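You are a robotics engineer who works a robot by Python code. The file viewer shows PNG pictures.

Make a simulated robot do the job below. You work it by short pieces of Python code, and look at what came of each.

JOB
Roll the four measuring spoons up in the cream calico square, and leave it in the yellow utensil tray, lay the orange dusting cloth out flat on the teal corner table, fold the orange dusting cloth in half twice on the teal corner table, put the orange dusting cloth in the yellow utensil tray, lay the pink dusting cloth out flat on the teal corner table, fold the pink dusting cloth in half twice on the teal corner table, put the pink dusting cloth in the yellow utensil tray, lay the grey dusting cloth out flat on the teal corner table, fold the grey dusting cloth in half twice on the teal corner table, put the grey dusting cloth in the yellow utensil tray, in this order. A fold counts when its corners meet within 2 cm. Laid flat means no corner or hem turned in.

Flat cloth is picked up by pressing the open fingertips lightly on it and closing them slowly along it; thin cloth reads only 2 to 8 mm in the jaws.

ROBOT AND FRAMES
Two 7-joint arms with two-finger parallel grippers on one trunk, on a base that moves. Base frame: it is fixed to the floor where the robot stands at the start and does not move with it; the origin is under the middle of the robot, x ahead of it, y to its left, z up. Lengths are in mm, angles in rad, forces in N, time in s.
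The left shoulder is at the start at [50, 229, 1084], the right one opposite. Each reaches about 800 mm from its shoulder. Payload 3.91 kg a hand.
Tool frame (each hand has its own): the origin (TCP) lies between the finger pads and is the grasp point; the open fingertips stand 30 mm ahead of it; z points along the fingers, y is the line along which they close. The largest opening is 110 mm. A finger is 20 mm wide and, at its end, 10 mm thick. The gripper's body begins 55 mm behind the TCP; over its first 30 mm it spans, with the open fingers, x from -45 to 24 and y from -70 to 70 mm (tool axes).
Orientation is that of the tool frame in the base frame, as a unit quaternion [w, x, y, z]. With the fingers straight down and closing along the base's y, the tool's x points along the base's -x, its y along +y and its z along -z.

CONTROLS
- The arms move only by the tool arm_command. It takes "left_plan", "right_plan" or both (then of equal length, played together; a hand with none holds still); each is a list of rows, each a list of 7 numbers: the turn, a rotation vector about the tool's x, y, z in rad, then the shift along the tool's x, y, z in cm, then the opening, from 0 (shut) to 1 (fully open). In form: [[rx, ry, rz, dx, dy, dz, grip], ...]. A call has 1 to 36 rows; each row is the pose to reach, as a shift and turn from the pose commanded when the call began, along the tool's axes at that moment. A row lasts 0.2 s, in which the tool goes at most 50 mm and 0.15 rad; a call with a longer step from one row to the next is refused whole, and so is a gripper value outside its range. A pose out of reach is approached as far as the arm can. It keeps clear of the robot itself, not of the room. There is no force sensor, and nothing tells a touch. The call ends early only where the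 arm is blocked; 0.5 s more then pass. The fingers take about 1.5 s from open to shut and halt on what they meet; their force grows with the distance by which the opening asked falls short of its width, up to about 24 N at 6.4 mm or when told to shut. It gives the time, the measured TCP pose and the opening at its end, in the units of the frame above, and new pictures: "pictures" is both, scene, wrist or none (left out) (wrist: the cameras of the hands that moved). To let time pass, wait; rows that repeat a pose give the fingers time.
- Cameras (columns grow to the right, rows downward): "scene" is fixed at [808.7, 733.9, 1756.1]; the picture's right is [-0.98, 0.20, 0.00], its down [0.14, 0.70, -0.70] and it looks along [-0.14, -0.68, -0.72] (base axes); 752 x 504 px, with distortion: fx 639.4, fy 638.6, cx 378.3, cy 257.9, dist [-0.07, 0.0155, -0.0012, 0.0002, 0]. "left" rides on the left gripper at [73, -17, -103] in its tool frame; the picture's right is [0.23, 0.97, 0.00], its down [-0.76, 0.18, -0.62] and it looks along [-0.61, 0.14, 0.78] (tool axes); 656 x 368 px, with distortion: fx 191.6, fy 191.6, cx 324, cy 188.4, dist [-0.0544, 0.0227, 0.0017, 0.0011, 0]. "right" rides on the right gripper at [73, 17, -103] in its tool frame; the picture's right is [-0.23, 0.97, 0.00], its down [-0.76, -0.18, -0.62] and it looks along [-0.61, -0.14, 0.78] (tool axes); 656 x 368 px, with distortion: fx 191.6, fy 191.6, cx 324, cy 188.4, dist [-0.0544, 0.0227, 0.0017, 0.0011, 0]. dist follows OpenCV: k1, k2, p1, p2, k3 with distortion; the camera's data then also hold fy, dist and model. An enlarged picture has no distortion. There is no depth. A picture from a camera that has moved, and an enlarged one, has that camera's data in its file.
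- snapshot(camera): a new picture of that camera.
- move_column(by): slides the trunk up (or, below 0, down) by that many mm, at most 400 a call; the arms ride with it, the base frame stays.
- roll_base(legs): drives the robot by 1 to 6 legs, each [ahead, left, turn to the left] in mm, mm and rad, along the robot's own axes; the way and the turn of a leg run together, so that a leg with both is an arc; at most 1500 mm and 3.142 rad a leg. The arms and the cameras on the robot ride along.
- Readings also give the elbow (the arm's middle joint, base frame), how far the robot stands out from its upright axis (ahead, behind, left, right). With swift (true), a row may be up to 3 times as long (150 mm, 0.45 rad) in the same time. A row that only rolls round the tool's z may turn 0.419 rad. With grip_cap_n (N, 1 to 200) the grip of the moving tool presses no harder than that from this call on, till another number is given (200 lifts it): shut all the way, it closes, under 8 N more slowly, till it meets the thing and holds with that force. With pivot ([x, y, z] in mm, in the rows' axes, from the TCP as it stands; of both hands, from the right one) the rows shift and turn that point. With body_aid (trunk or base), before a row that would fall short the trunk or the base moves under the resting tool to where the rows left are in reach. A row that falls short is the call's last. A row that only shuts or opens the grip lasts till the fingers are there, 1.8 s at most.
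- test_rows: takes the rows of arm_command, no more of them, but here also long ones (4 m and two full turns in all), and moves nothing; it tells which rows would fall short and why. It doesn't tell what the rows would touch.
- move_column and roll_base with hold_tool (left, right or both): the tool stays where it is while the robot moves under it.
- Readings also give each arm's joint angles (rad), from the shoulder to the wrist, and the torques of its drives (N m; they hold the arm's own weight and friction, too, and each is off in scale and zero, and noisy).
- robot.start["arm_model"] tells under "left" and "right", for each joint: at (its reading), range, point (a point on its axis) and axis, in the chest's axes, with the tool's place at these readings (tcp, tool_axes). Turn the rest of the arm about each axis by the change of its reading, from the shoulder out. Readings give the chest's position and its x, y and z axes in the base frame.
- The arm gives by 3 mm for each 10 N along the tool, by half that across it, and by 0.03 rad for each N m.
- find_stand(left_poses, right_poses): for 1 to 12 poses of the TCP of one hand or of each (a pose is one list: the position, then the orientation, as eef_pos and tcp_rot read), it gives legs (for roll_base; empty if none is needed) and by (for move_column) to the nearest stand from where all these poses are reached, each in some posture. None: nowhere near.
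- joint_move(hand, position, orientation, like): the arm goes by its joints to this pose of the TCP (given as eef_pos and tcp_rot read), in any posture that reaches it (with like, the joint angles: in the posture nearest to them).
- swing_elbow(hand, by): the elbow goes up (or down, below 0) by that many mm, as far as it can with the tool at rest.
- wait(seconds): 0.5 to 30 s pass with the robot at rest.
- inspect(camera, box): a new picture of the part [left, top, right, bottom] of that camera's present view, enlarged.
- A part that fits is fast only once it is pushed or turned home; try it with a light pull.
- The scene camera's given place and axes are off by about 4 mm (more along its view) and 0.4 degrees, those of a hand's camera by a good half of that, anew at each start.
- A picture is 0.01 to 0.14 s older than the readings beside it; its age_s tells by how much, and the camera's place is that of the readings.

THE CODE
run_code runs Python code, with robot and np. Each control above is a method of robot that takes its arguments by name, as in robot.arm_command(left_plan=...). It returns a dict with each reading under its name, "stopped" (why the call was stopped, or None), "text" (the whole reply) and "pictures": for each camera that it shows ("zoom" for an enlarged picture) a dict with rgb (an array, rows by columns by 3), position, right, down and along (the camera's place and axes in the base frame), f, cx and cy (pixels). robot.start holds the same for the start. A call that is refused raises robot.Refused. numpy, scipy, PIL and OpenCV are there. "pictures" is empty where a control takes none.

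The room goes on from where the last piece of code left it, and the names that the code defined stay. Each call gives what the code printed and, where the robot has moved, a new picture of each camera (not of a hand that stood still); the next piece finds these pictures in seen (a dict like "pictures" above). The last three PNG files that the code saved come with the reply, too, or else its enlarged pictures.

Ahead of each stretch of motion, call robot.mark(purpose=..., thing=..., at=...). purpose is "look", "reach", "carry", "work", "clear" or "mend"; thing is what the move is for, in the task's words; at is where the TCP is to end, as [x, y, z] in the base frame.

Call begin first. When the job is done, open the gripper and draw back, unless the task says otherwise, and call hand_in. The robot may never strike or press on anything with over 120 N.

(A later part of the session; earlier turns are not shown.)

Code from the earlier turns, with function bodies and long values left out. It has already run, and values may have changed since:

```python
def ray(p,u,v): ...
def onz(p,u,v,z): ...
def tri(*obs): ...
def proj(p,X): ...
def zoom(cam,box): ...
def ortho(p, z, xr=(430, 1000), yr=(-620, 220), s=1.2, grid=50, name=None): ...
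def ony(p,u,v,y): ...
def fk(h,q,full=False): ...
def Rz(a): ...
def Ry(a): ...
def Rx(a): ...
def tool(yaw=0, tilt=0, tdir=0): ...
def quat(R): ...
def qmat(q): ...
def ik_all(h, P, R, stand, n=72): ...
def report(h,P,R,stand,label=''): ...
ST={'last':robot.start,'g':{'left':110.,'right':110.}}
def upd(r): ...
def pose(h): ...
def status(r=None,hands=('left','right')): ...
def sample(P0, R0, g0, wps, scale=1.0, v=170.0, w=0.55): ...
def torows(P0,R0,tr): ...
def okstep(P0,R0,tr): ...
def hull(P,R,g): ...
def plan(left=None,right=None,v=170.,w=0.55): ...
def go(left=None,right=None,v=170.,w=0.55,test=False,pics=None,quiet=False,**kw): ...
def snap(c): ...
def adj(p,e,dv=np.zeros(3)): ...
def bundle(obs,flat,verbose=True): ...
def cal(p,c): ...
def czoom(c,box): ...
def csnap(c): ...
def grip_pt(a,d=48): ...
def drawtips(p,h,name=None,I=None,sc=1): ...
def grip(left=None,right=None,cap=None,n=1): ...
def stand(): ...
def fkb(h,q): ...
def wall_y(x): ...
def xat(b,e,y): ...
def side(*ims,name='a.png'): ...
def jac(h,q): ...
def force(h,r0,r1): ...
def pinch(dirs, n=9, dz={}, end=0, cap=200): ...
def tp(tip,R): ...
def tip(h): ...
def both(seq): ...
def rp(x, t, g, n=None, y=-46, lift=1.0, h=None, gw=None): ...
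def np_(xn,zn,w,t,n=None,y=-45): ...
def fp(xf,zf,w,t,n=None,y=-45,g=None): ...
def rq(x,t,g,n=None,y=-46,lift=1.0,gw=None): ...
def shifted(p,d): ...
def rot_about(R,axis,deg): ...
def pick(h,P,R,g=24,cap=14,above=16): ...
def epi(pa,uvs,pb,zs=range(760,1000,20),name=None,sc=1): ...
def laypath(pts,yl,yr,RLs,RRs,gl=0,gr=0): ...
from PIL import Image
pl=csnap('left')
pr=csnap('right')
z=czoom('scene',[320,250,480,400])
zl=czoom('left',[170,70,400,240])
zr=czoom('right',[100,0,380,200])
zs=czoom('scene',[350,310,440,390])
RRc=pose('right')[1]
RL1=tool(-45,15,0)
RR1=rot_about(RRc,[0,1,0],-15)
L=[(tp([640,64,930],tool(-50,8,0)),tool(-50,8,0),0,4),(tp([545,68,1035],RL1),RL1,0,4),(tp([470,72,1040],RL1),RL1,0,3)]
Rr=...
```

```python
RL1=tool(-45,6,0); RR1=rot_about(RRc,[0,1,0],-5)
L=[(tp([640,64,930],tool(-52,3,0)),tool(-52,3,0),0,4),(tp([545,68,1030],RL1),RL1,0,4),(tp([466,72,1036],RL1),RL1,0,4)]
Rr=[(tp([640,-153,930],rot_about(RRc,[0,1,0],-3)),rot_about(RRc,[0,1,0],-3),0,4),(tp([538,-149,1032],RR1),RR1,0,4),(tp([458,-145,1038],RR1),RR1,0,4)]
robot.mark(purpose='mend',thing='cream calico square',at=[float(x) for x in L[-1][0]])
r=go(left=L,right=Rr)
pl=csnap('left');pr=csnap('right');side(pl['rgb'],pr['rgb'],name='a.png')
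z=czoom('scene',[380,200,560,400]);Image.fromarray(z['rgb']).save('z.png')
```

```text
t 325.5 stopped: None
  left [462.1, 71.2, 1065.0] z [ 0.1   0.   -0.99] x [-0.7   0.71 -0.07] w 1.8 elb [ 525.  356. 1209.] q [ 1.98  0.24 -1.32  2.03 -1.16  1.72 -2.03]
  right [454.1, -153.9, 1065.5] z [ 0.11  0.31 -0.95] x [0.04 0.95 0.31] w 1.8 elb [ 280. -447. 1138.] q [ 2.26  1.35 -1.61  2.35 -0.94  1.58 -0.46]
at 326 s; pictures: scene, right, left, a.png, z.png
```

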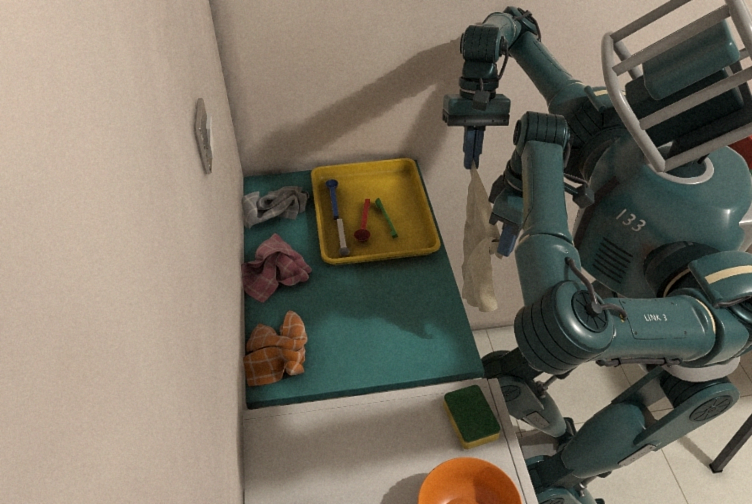

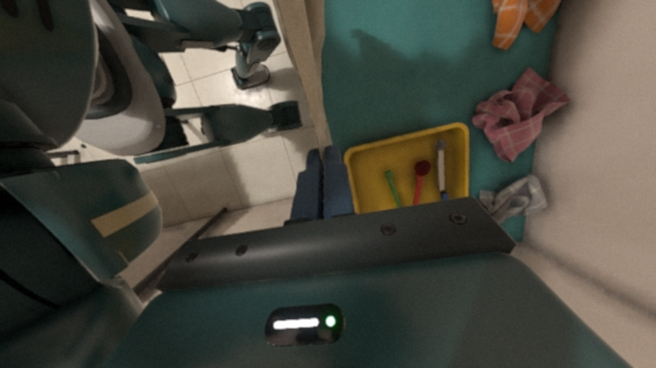

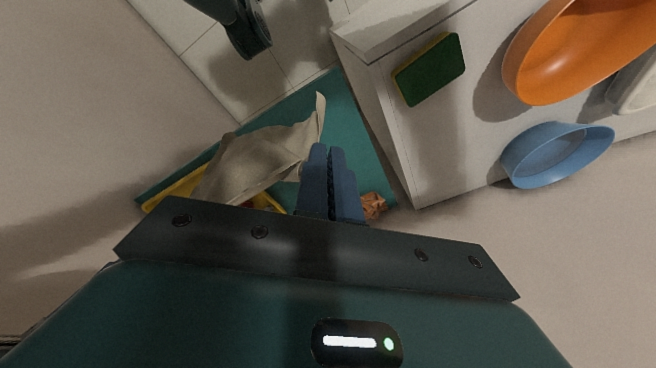

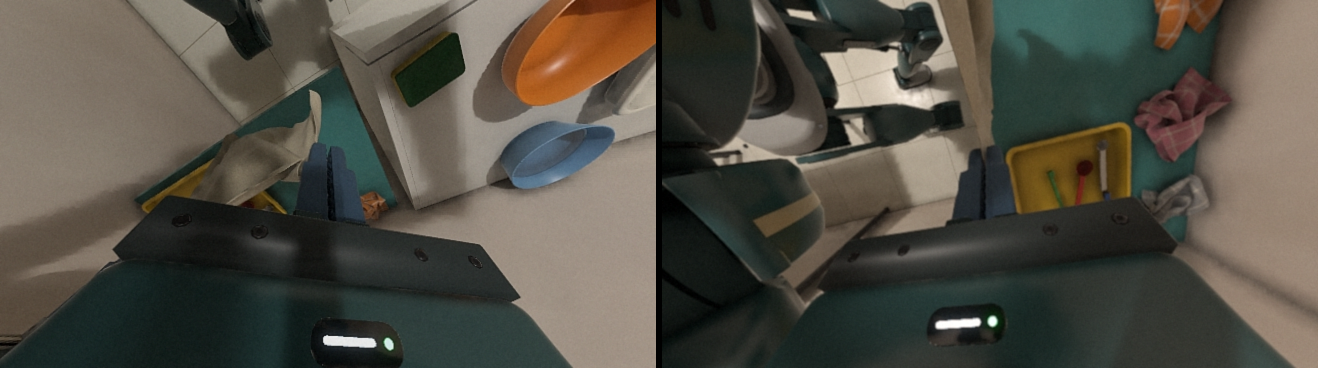

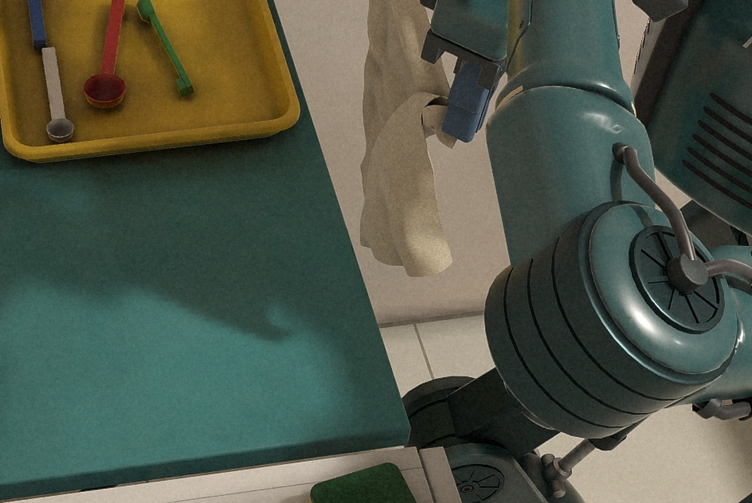

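```python
zs=czoom('scene',[430,150,550,320]);zl=czoom('left',[170,70,400,240]);zr=czoom('right',[250,0,400,170])
Image.fromarray(zl['rgb']).save('a.png');Image.fromarray(zr['rgb']).save('b.png');Image.fromarray(zs['rgb']).save('z.png')
```

```text
at 330 s; pictures: a.png, b.png, z.png
```

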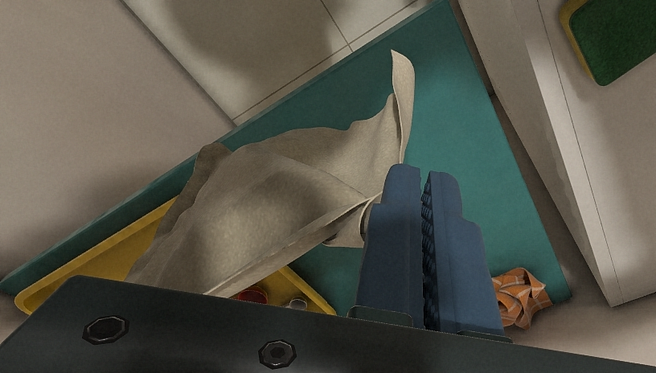

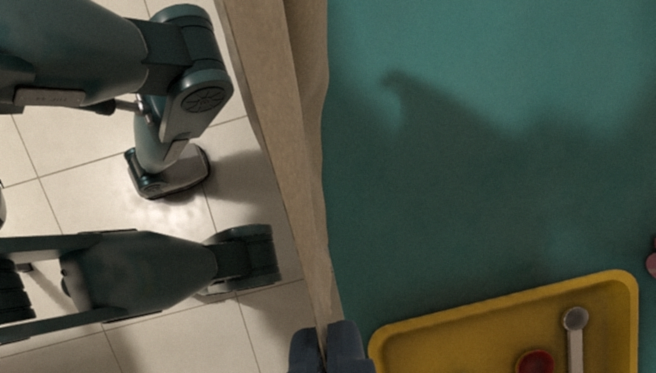

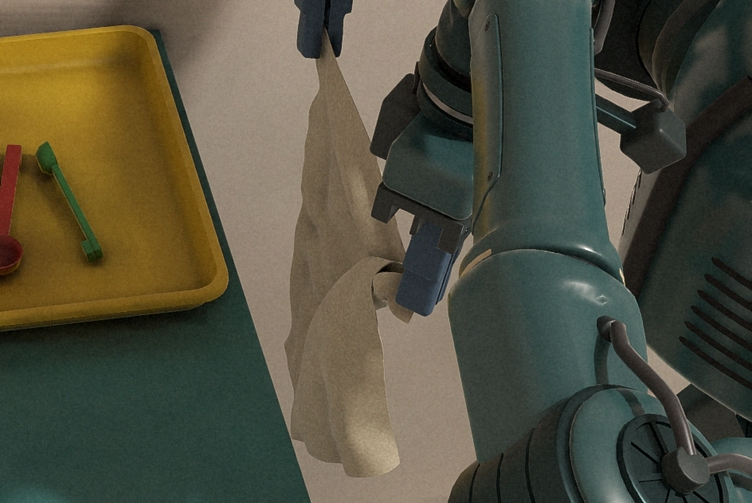

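```python
def wp2(x,z,yl,tl,n,dy=0):
    RL=tool(yl,tl,0);RR=rot_about(RRc,[0,1,0],-tl)
    yy=-(x-466)*0.045+dy
    return (tp([x+4,72+yy,z-1.5],RL),RL,0,n),(tp([x-4,-147+yy,z],RR),RR,0,n)
W1=[wp2(600,1065,-40,12,4),wp2(735,1065,-33,20,5),wp2(772,1048,-30,22,4)]
go(left=[a for a,b in W1],right=[b for a,b in W1],test=True)
W2=[wp2(768,1022,-30,20,3),wp2(725,992,-33,14,3),wp2(640,918,-40,4,5),wp2(550,830,-45,-8,5),wp2(492,778,-45,-15,5)]
go(left=[a for a,b in W1+W2],right=[b for a,b in W1+W2],test=True)
```

```text
left rows 13 min tip z 1039 body z 1104 max x 813 y -25..163
right rows 13 min tip z 1039 body z 1082 max x 803 y -258..-94
every row is in reach
left rows 34 min tip z 773 body z 838 max x 813 y -25..164
right rows 34 min tip z 773 body z 826 max x 803 y -258..-94
every row is in reach
at 330 s; pictures: scene
```

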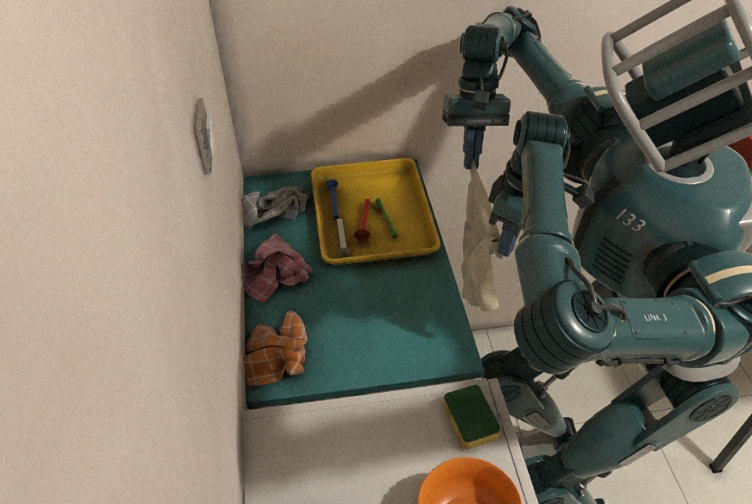

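```python
robot.mark(purpose='mend',thing='cream calico square',at=[float(x) for x in W1[-1][0][0]])
r=go(left=[a for a,b in W1],right=[b for a,b in W1])
zs=czoom('scene',[230,170,400,380]);Image.fromarray(zs['rgb']).save('z.png')
for tl in (10,18,25):
    W2=[wp2(768,1022,-30,20,3),wp2(725,992,-33,20,3),wp2(640,918,-40,20,5),wp2(550,830,-45,tl,5),wp2(494,778,-45,tl,5)]
    go(left=[a for a,b in W2],right=[b for a,b in W2],test=True)
```

```text
t 332.9 stopped: None
  left [765.1, 58.7, 1075.1] z [ 0.38  0.   -0.92] x [-0.8   0.5  -0.33] w 1.8 elb [ 535.  308. 1193.] q [ 1.93  0.09 -1.59  1.1  -1.6   1.55 -2.62]
  right [757.0, -169.9, 1074.7] z [ 0.38  0.31 -0.87] x [-0.05  0.95  0.31] w 1.8 elb [ 426. -366. 1173.] q [ 1.98  0.81 -1.71  1.4  -1.25  1.27 -1.01]
left rows 21 min tip z 774 body z 849 max x 813 y -25..164
right rows 21 min tip z 773 body z 831 max x 803 y -258..-96
every row is in reach
left rows 21 min tip z 772 body z 837 max x 813 y -25..164
right rows 21 min tip z 772 body z 818 max x 803 y -258..-96
every row is in reach
left rows 21 min tip z 771 body z 825 max x 813 y -25..164
right rows 21 min tip z 771 body z 807 max x 803 y -258..-96
right hand would fall short: row 20, 21 (row 20: joint 4 at its end (1 is at the shoulder); short by 13.0 mm and 0.0 rad; the last pose is in reach with the trunk moved by 50.0 mm; with body_aid the robot looks for a place from which the rows are in reach)
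at 334 s; pictures: scene, right, left, z.png
```

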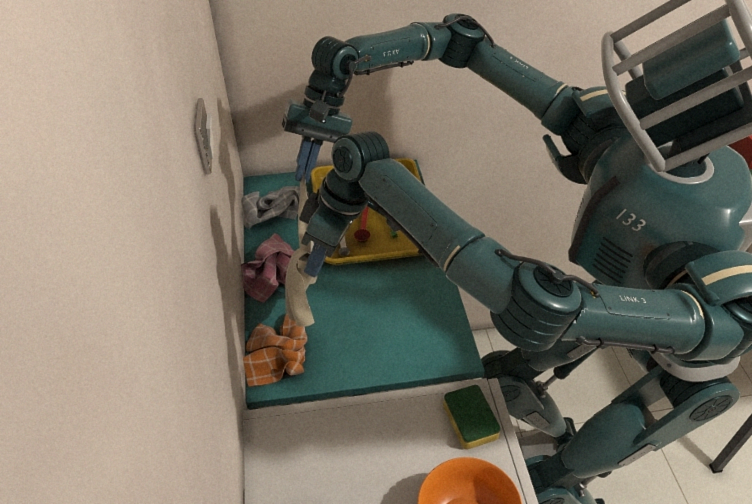

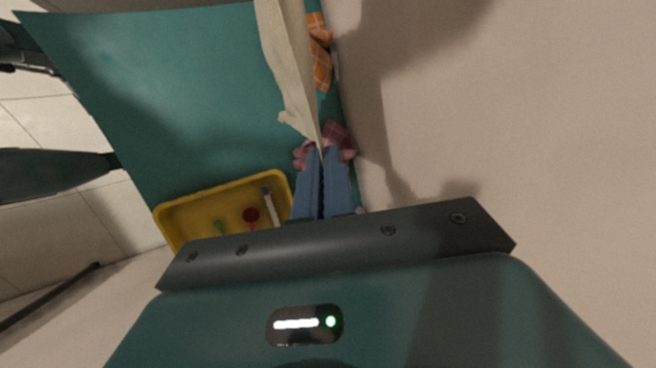

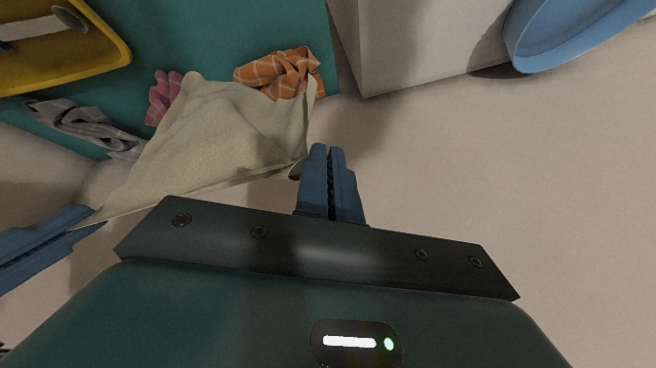

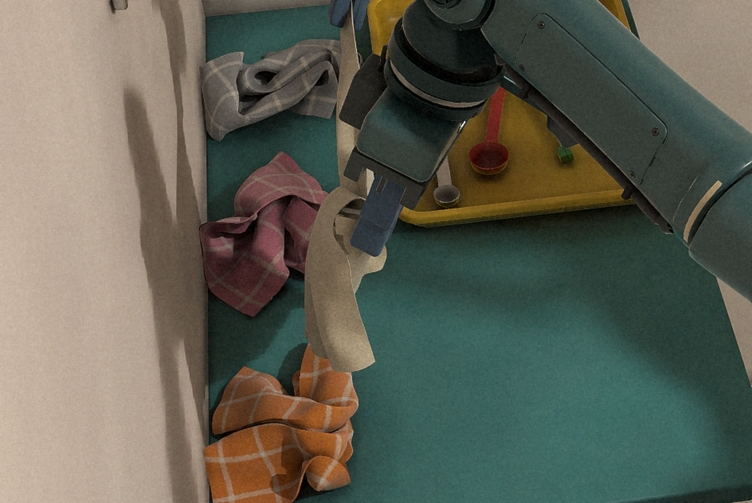

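```python
pl=csnap('left');pr=csnap('right')
print(tri((zs,374,360),(pl,315,78)))
print(tri((zs,385,260),(pl,190,72),(pr,280,115)))
```

```text
(array([781.43418605,  61.61493098, 929.50275158]), [0.5, 0.5])
(array([ 759.39008172, -102.48607308,  854.5596309 ]), [4.2, 4.5, 6.4])
at 334 s; pictures: none, as the robot has not moved
```

```python
zs=czoom('scene',[270,170,350,340]);zl=czoom('left',[60,50,340,240]);zr=czoom('right',[230,0,380,170])
Image.fromarray(zl['rgb']).save('a.png');Image.fromarray(zr['rgb']).save('b.png');Image.fromarray(zs['rgb']).save('z.png')
```

```text
at 334 s; pictures: a.png, b.png, z.png
```

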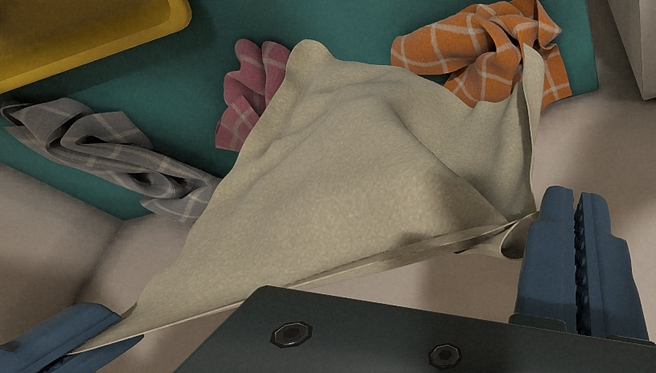

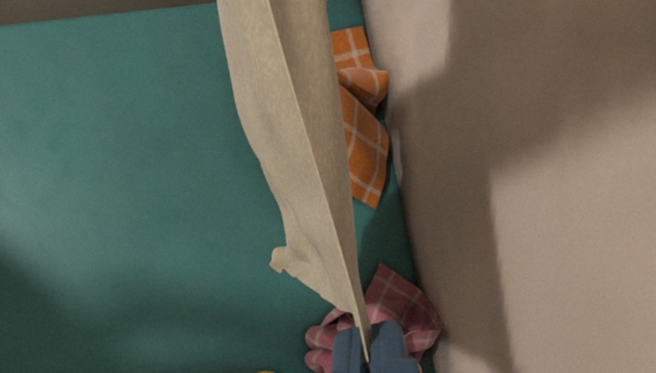

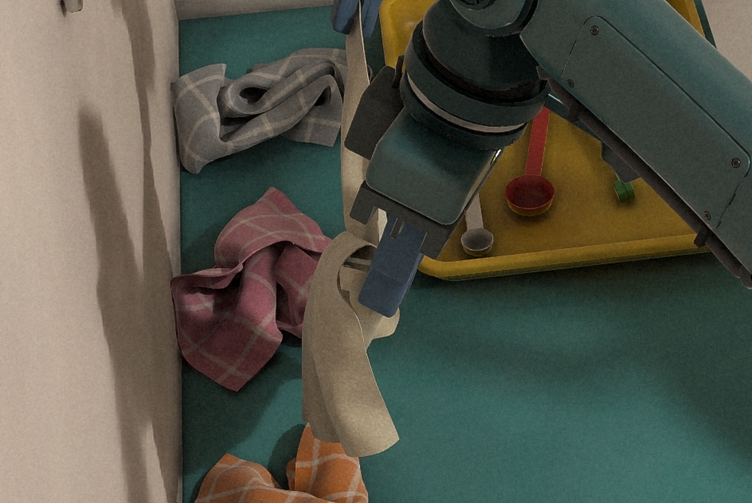

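```python
def wl(x,y,z,yl,tl,n): R=tool(yl,tl,0);return (tp([x,y,z],R),R,0,n)
def wr(x,y,z,tl,n): R=rot_about(RRc,[0,1,0],-tl);return (tp([x,y,z],R),R,0,n)
L=[wl(776,48,925,-33,18,5),wl(742,48,882,-36,16,3),wl(655,52,818,-45,12,5),wl(592,55,786,-52,6,4),wl(558,57,772,-55,0,4)]
Rr=[wr(768,-159,990,22,5),wr(733,-158,950,20,3),wr(640,-154,872,20,5),wr(555,-151,808,18,4),wr(493,-148,776,17,4)]
robot.mark(purpose='mend',thing='cream calico square',at=[float(x) for x in Rr[-1][0]])
r=go(left=L,right=Rr)
pl=csnap('left');pr=csnap('right')
side(ortho(pl,768,(420,820),(-220,160),1.4),ortho(pr,768,(420,820),(-220,160),1.4),name='b.png')
zs=czoom('scene',[300,240,480,400]);Image.fromarray(zs['rgb']).save('z.png')
```

```text
t 339.1 stopped: None
  left [557.0, 56.4, 801.9] z [-0.01  0.   -1.  ] x [-0.57  0.82  0.01] w 1.8 elb [ 553.  347. 1066.] q [ 1.53  0.22 -1.82  1.78 -1.66  1.33 -2.48]
  right [483.1, -157.0, 802.6] z [ 0.3   0.31 -0.9 ] x [-0.03  0.95  0.32] w 1.8 elb [ 269. -453. 1073.] q [ 1.54  1.44 -2.06  2.47 -2.13  0.83 -0.43]
at 339 s; pictures: scene, right, left, b.png, z.png
```

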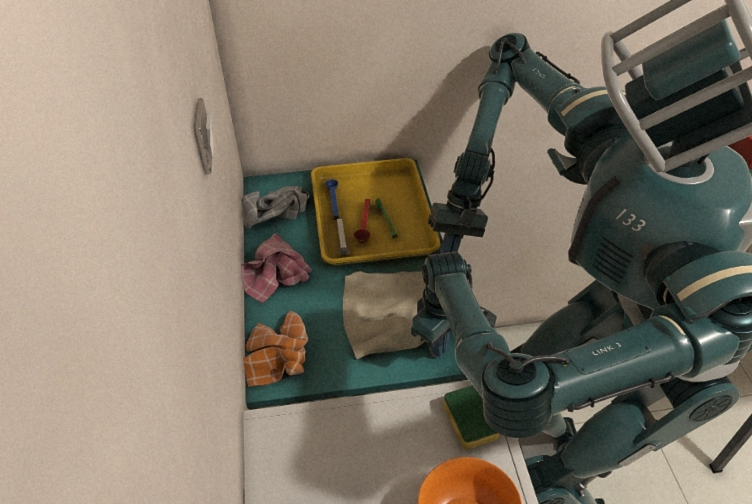

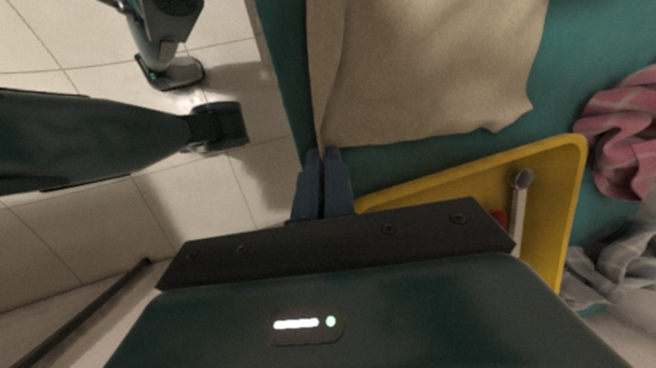

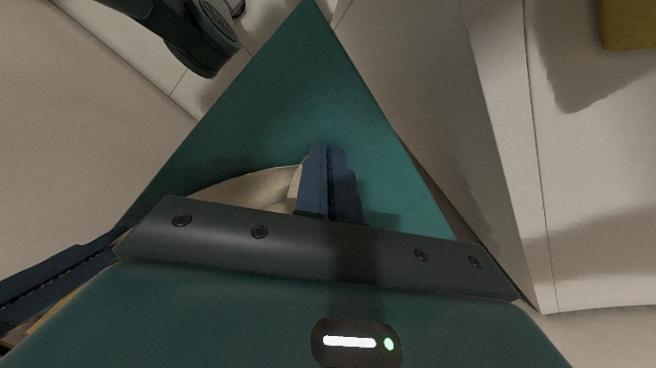

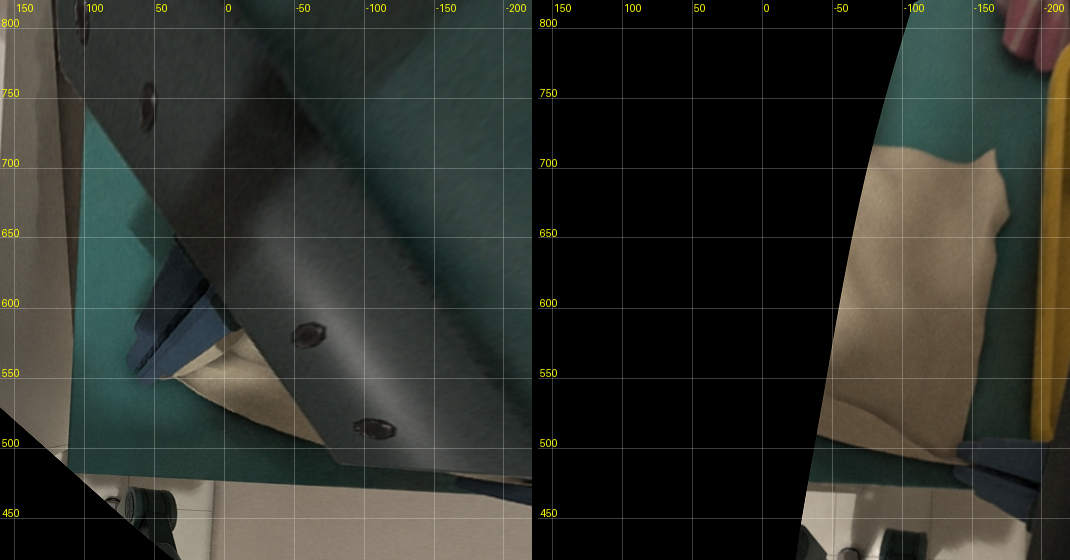

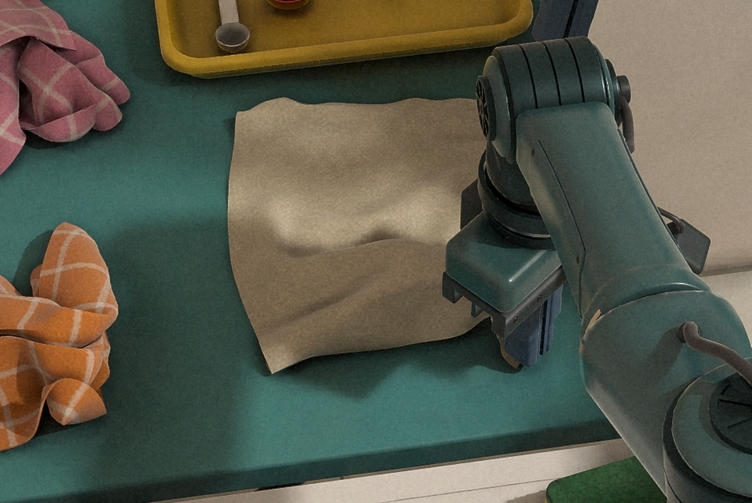

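```python
RL=tool(-55)
robot.mark(purpose='clear',thing='cream calico square',at=[590,75,900])
r=go(left=[(tp([558,58,770],RL),RL,30,4),(tp([562,64,790],RL),RL,40,3),(tp([600,80,870],tool(-20)),tool(-20),40,6)])
pl=csnap('left');pr=csnap('right')
side(ortho(pl,770,(420,820),(-220,160),1.4),ortho(pr,768,(420,820),(-220,160),1.4),name='b.png')
zs=czoom('scene',[330,260,480,380]);Image.fromarray(zs['rgb']).save('z.png')
```

```text
t 342.1 stopped: None
  left [599.4, 80.8, 900.9] z [-0. -0. -1.] x [-0.94  0.34 -0.  ] w 39.8 elb [ 546.  377. 1117.] q [ 1.69  0.32 -1.68  1.74 -1.48  1.48 -2.02]
at 342 s; pictures: scene, left, b.png, z.png
```

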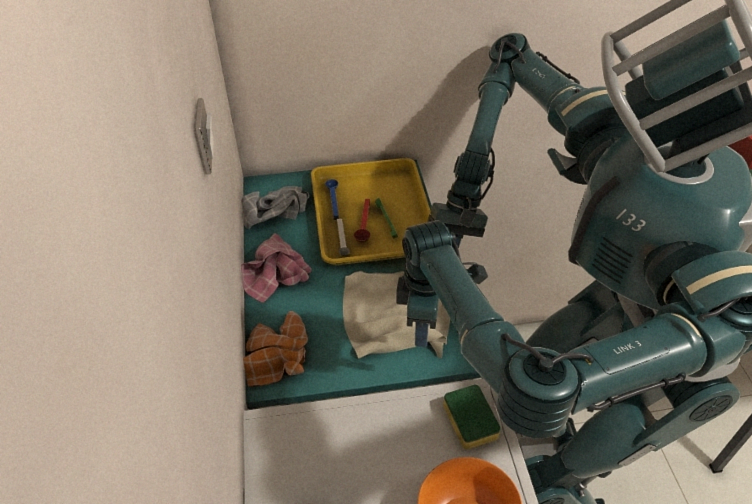

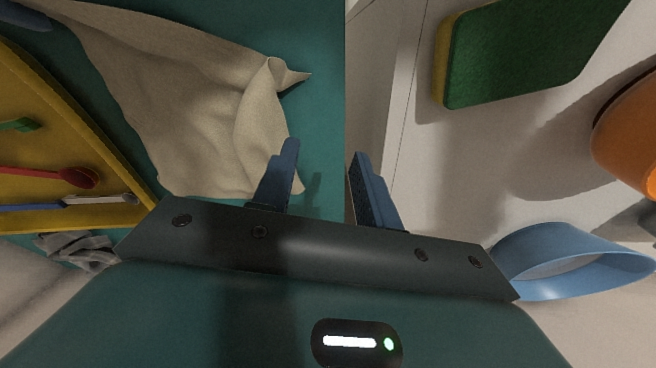

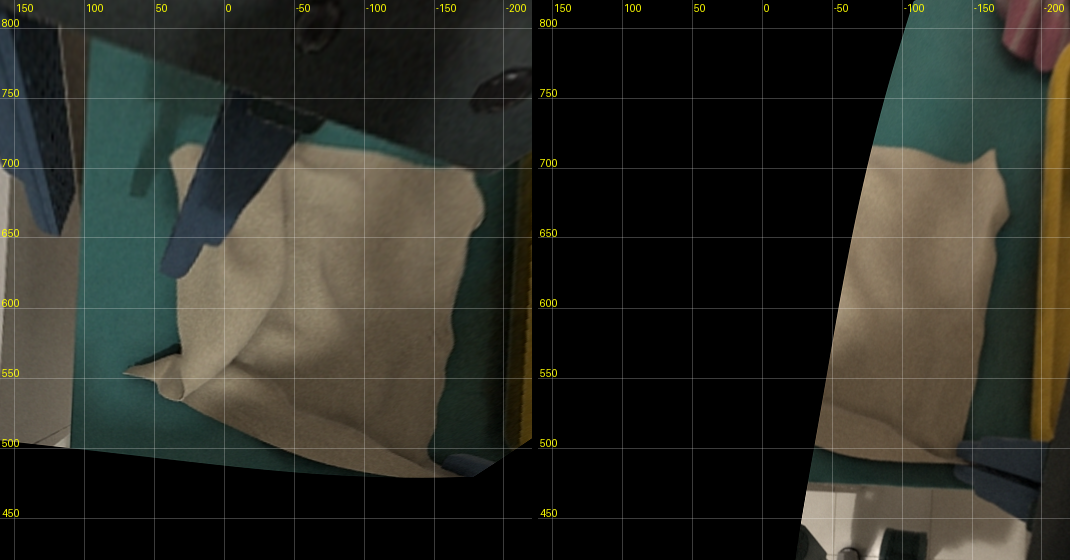

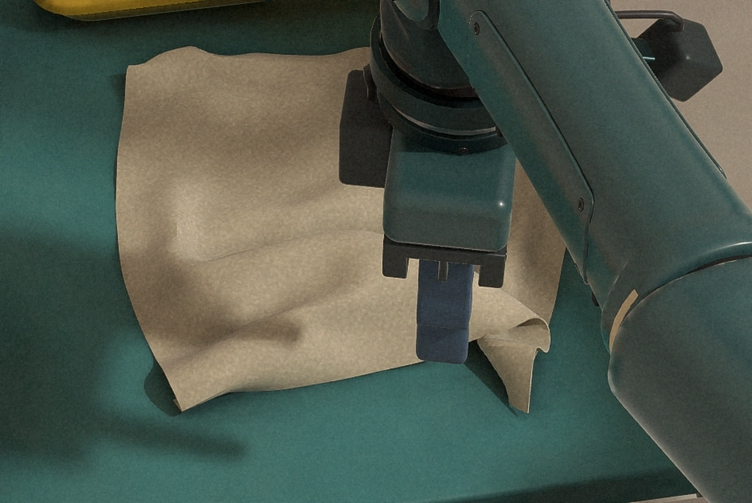

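```python
zl=czoom('left',[230,40,330,110]);zs=czoom('scene',[410,325,460,365])
Image.fromarray(zl['rgb']).save('a.png');Image.fromarray(zs['rgb']).save('z.png')
side(ortho(zl,770,(510,600),(0,100),6,grid=10),ortho(zs,770,(510,600),(0,100),6,grid=10),name='b.png')
```

```text
at 342 s; pictures: a.png, z.png, b.png
```

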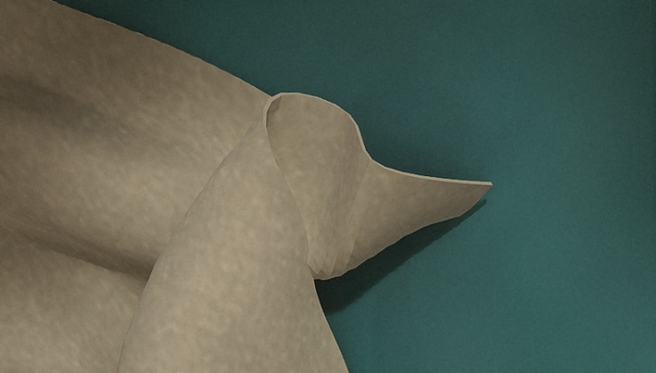

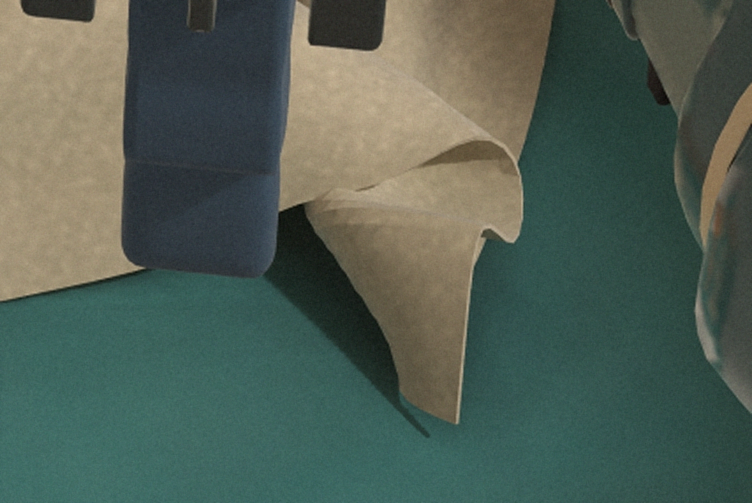

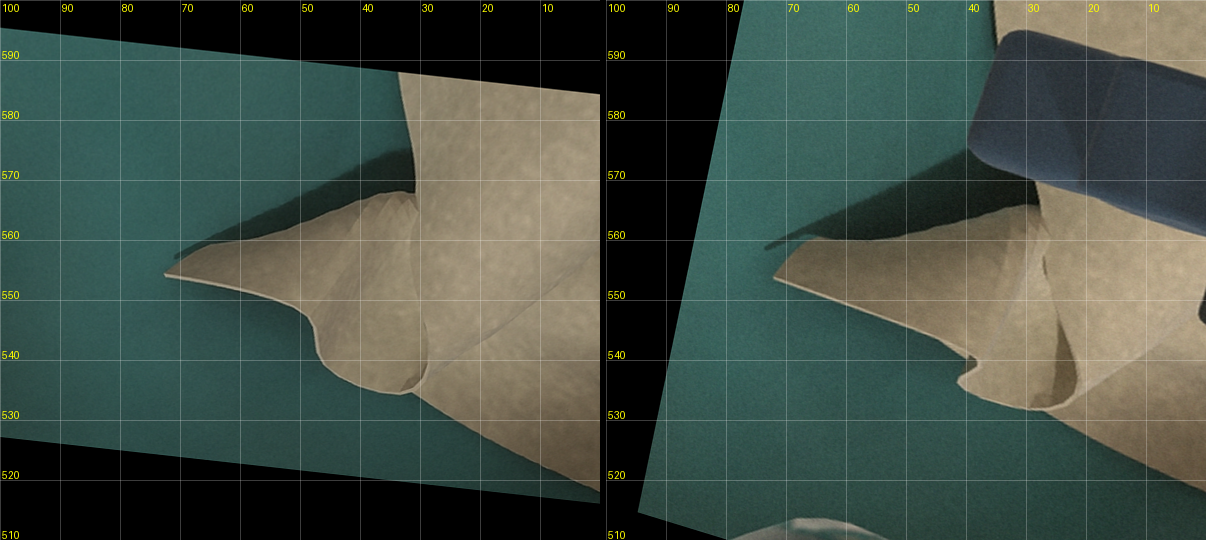

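```python
RL=tool(86)
robot.mark(purpose='reach',thing='cream calico square',at=[552,54,791])
r=go(left=[([570,62,860],tool(50),36,7),([553,54,812],RL,36,5),([552,54,790.5],RL,36,3)])
if not r['stopped']:
    r=pinch({'left':[0,0,0]},n=8)
pl=csnap('left');zl=czoom('left',[230,80,420,220]);Image.fromarray(zl['rgb']).save('a.png')
```

```text
t 347.1 stopped: None
  left [552.6, 53.9, 792.2] z [ 0.01  0.   -1.  ] x [-0.08 -1.   -0.  ] w 37.0 elb [ 553.  340. 1070.] q [ 1.54  0.2  -1.87  1.78 -1.67  1.28 -0.  ]
t 350.9 stopped: None
  left [552.2, 53.8, 792.1] z [ 0. -0. -1.] x [-0.07 -1.    0.  ] w 1.8 elb [ 553.  342. 1070.] q [ 1.54  0.2  -1.87  1.78 -1.67  1.28  0.  ]
at 351 s; pictures: scene, left, a.png
```

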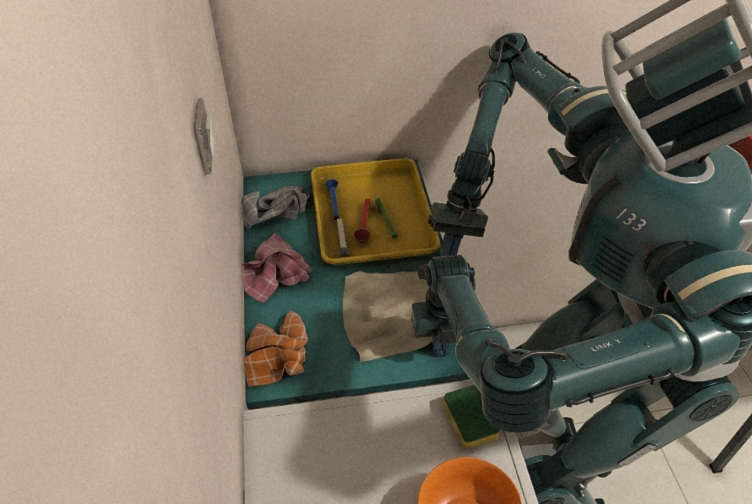

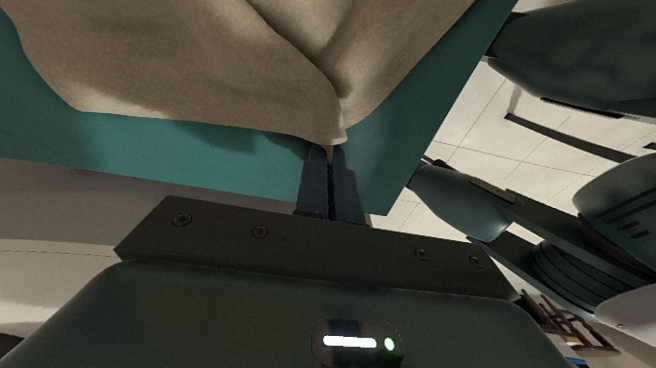

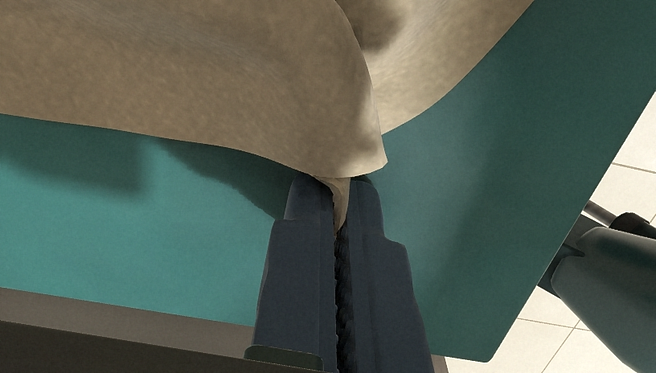

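```python
robot.mark(purpose='mend',thing='cream calico square',at=[500,74,806])
r0=ST['last']
RL2=tool(86,12,0)
r=go(left=[(tp([542,62,795],RL),RL,0,3),(tp([515,70,800],RL2),RL2,0,3),(tp([501,74,778],RL2),RL2,0,4)])
pl=csnap('left');pr=csnap('right')
side(ortho(pl,770,(420,820),(-220,160),1.4),ortho(pr,768,(420,820),(-220,160),1.4),name='b.png')
zs=czoom('scene',[330,260,480,380]);Image.fromarray(zs['rgb']).save('z.png')
print(force('right',r0,r))
```

```text
t 353.3 stopped: None
  left [495.0, 74.3, 805.3] z [ 0.21  0.   -0.98] x [-0.07 -1.   -0.02] w 1.8 elb [ 554.  339. 1093.] q [ 1.62  0.19 -1.94  2.12 -1.92  1.33  0.41]
[-0.49135775 -0.59700955  1.00689588]
at 353 s; pictures: scene, left, b.png, z.png
```

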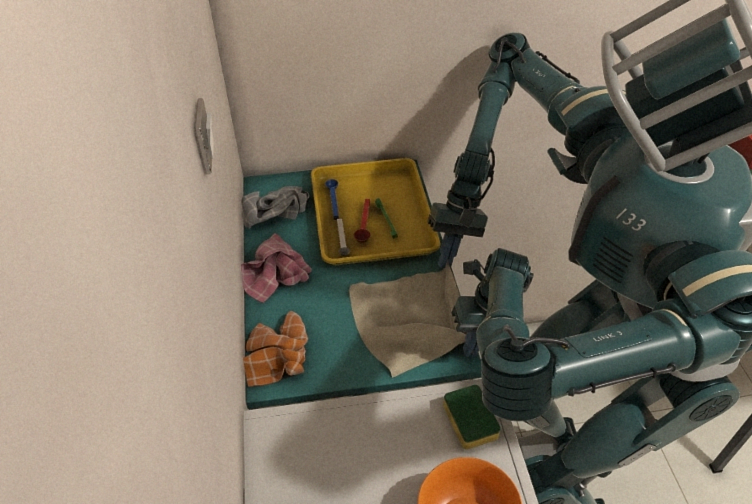

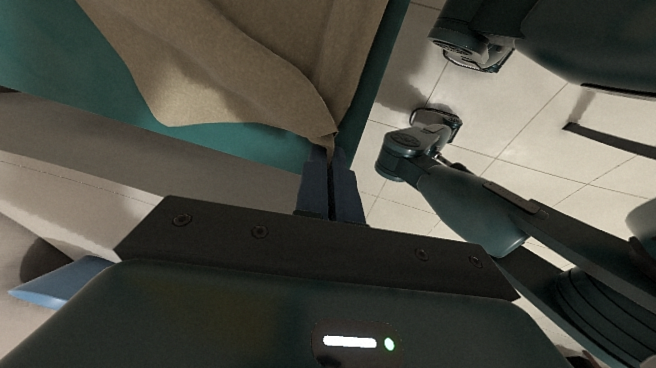

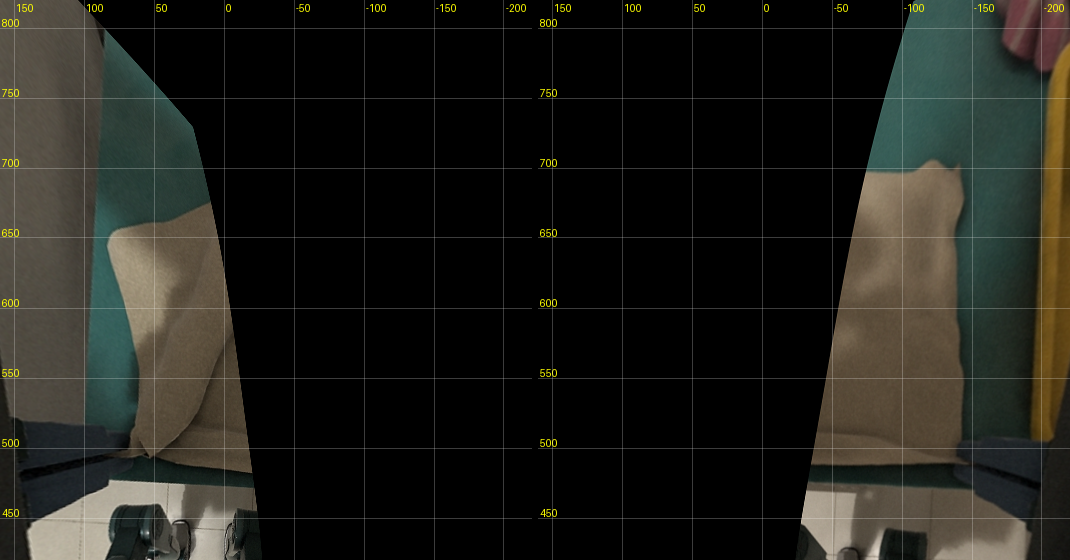

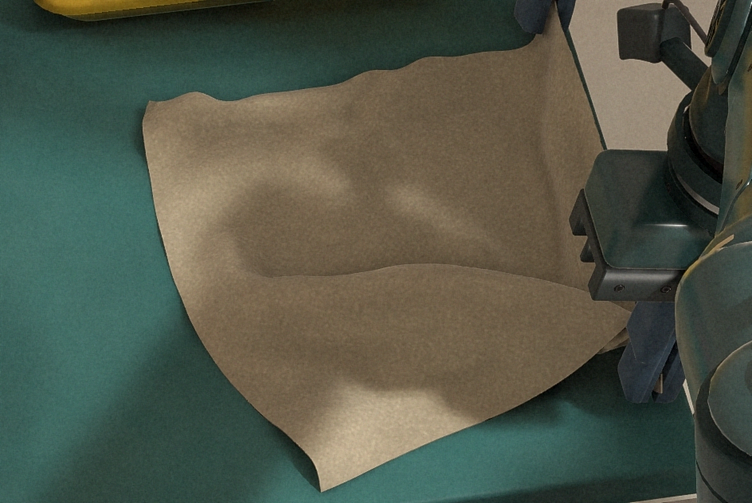

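```python
zl=czoom('left',[270,80,380,170]);zs=czoom('scene',[430,305,480,360])
Image.fromarray(zl['rgb']).save('a.png');Image.fromarray(zs['rgb']).save('z.png')
zl2=czoom('left',[60,0,420,200]);Image.fromarray(zl2['rgb']).save('b.png')
```

```text
at 353 s; pictures: a.png, z.png, b.png
```

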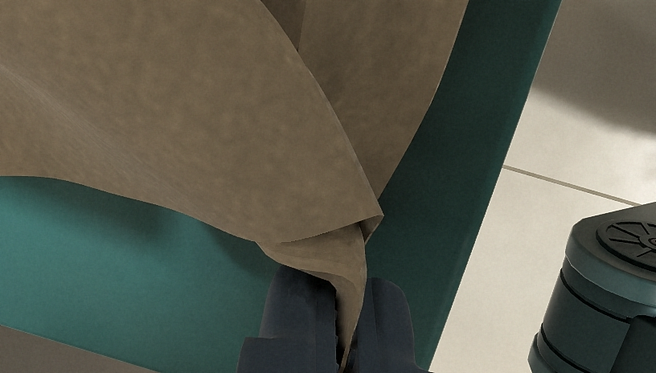

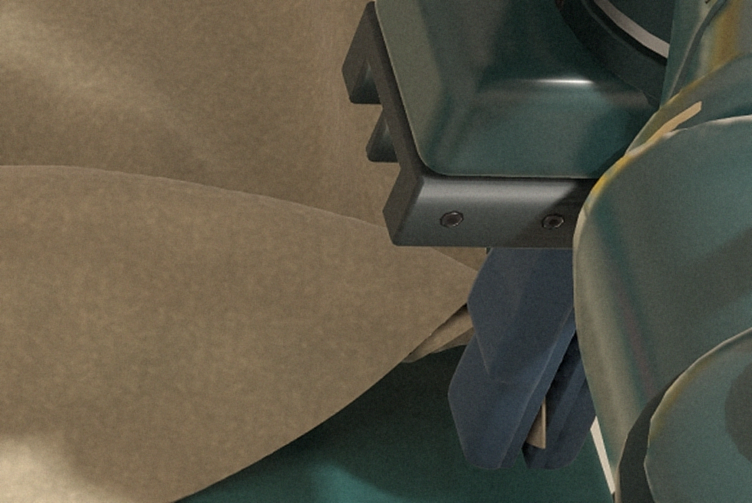

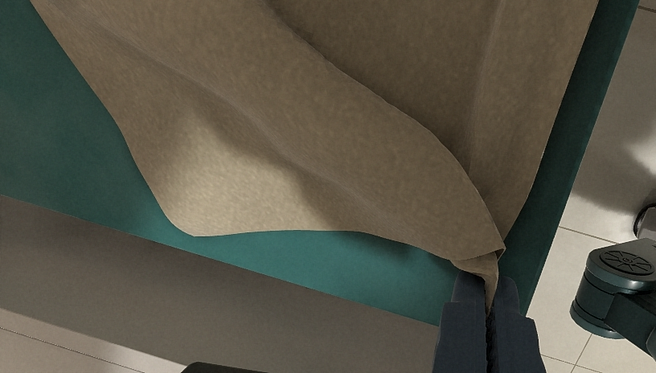

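```python
zs=czoom('scene',[350,320,440,385]);Image.fromarray(zs['rgb']).save('z.png')
zl3=czoom('left',[100,60,240,150]);Image.fromarray(zl3['rgb']).save('a.png')
ortho(zs,772,(560,700),(0,130),5,grid=10,name='b.png')
```

```text
at 353 s; pictures: z.png, a.png, b.png
```

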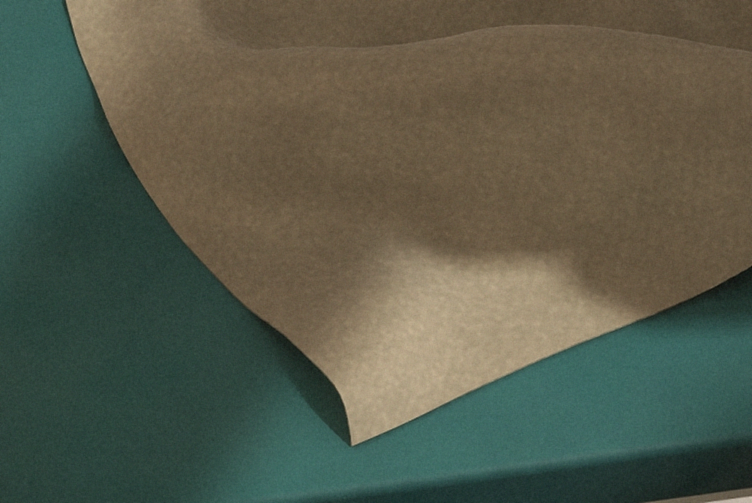

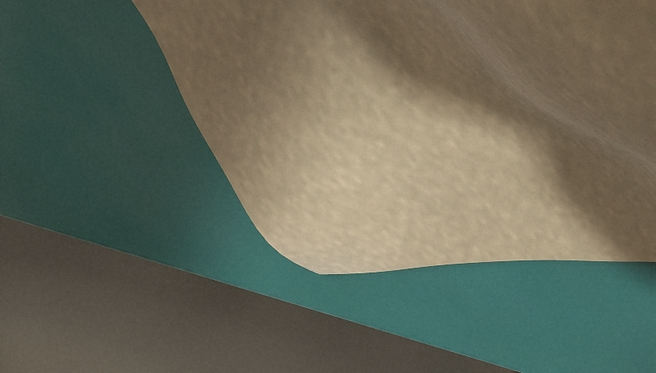

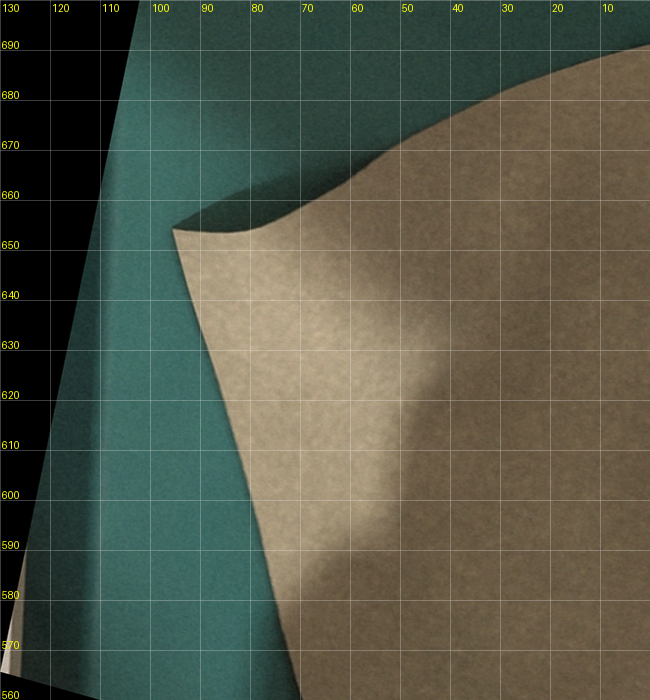

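```python
Rn=pose('right')[1];T=tip('right')
RR=tool(-74);RL3=tool(86,24,0)
robot.mark(purpose='mend',thing='cream calico square',at=[641,83,790])
r=go(right=[(tp(T+[-3,0,-1],Rn),Rn,22,3),(tp(T+[-10,-2,22],Rn),Rn,30,3),([545,-120,870],tool(-88,8,86),36,4),([635,30,870],tool(-76),36,5),([641,81,822],RR,36,4),([641,83,790],RR,36,4)],
     left=[(tp([501,74,780],RL2),RL2,0,5),(tp([499,74,782],RL3),RL3,0,8)])
print(r['stopped'])
```

```text
SHORT ['right'] time: 355.4
left_eef_pos: [494.2, 74.2, 809.5]
left_tcp_rot: [0.082, -0.677, 0.727, -0.075]
left_width: 1.8
left_joint angles: [1.628, 0.188, -1.941, 2.138, -1.925, 1.34, 0.422]
left_joint torques: [14.35, -0.56, 8.7, 0.42, -0.11, 0.16, 0.0]
left_elbow: [553.9, 339.1, 1096.0]
right_eef_pos: [475.5, -159.0, 819.9]
right_tcp_rot: [-0.007, 0.696, 0.683, 0.222]
right_width: 32.7
right_joint angles: [1.566, 1.497, -2.025, 2.513, -2.075, 0.873, -0.466]
right_joint torques: [6.72, 0.08, 5.86, 1.8, -0.03, -0.55, 0.04]
right_elbow: [252.7, -455.0, 1075.9]
right hand out of reach, approached as far as the arm can: row 6 (row 6: joint 4 at its end (1 is at the shoulder); short by 6.0 mm and 0.0 rad)
left joints allow a turn about the tool's z of: [3.491, -2.967]
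right joints allow a turn about the tool's z of: [3.491, -2.443]
trunk travel left (down, up): [-304.0, 199.0]
robot x, y, heading: [182.4, 83.0, -0.039]
stands out: [420.0, 300.0, 340.0, 600.0]
chest position: [184.8, 85.0, 1084.8]
chest axes: [[0.9991, -0.0417, 0.0], [0.0417, 0.9991, 0.0], [0.0, 0.0, 1.0]]
t 355.4 stopped: short
  left [494.2, 74.2, 809.5] z [ 0.22  0.   -0.98] x [-0.07 -1.   -0.02] w 1.8 elb [ 554.  339. 1096.] q [ 1.63  0.19 -1.94  2.14 -1.92  1.34  0.42]
  right [475.5, -159.0, 819.9] z [ 0.3   0.31 -0.9 ] x [-0.03  0.95  0.32] w 32.7 elb [ 253. -455. 1076.] q [ 1.57  1.5  -2.02  2.51 -2.08  0.87 -0.47]
short
at 355 s; pictures: scene, right, left
```

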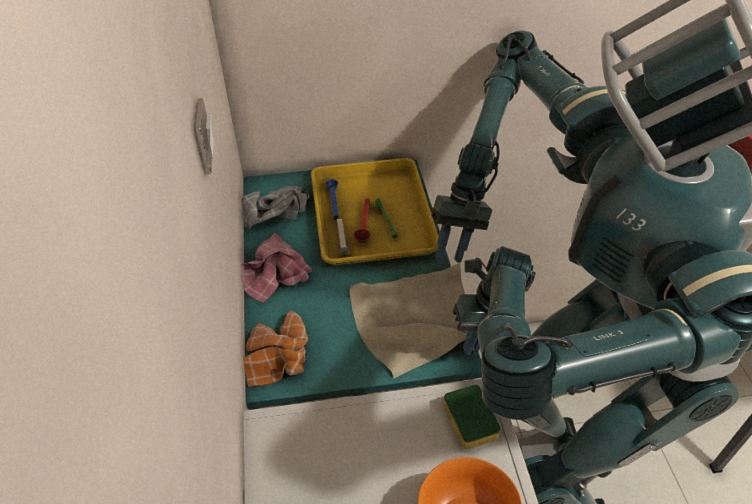

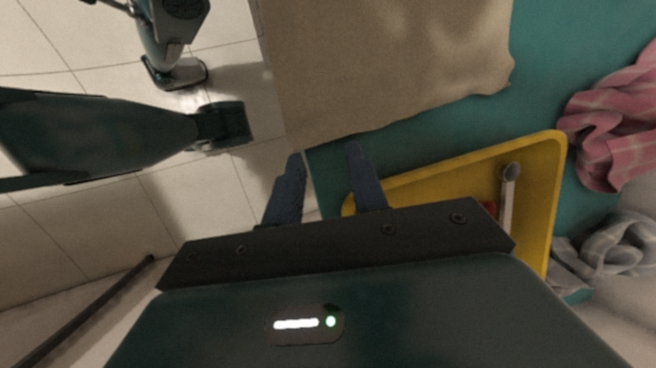

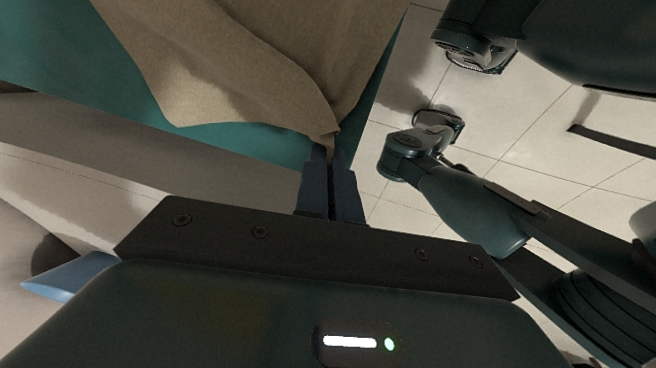

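```python
zs=czoom('scene',[350,320,440,385]);ortho(zs,770,(560,700),(0,130),5,grid=10,name='b.png')
g=np.array(zs['rgb']).astype(int);m=(g[...,0]-g[...,1]>8)&(g[...,0]>90)
m[:,560:]=False
v=np.where(m.any(1))[0].max();u=np.where(m[v])[0].mean();print(u,v,onz(zs,u,v,768))
Rr=[([545,-125,870],tool(-88,8,86),36,4),([635,30,870],tool(-76),36,5),([641,81,822],RR,36,4)]
go(right=Rr,left=[(tp([499,74,782],RL3),RL3,0,6)],test=True)
```

```text
365.0 449 [650.66050902  94.59188843 768.        ]
left rows 13 min tip z 778 body z 831 max x 551 y -21..124
right rows 13 min tip z 792 body z 851 max x 721 y -238..180
every row is in reach
at 355 s; pictures: scene, b.png
```

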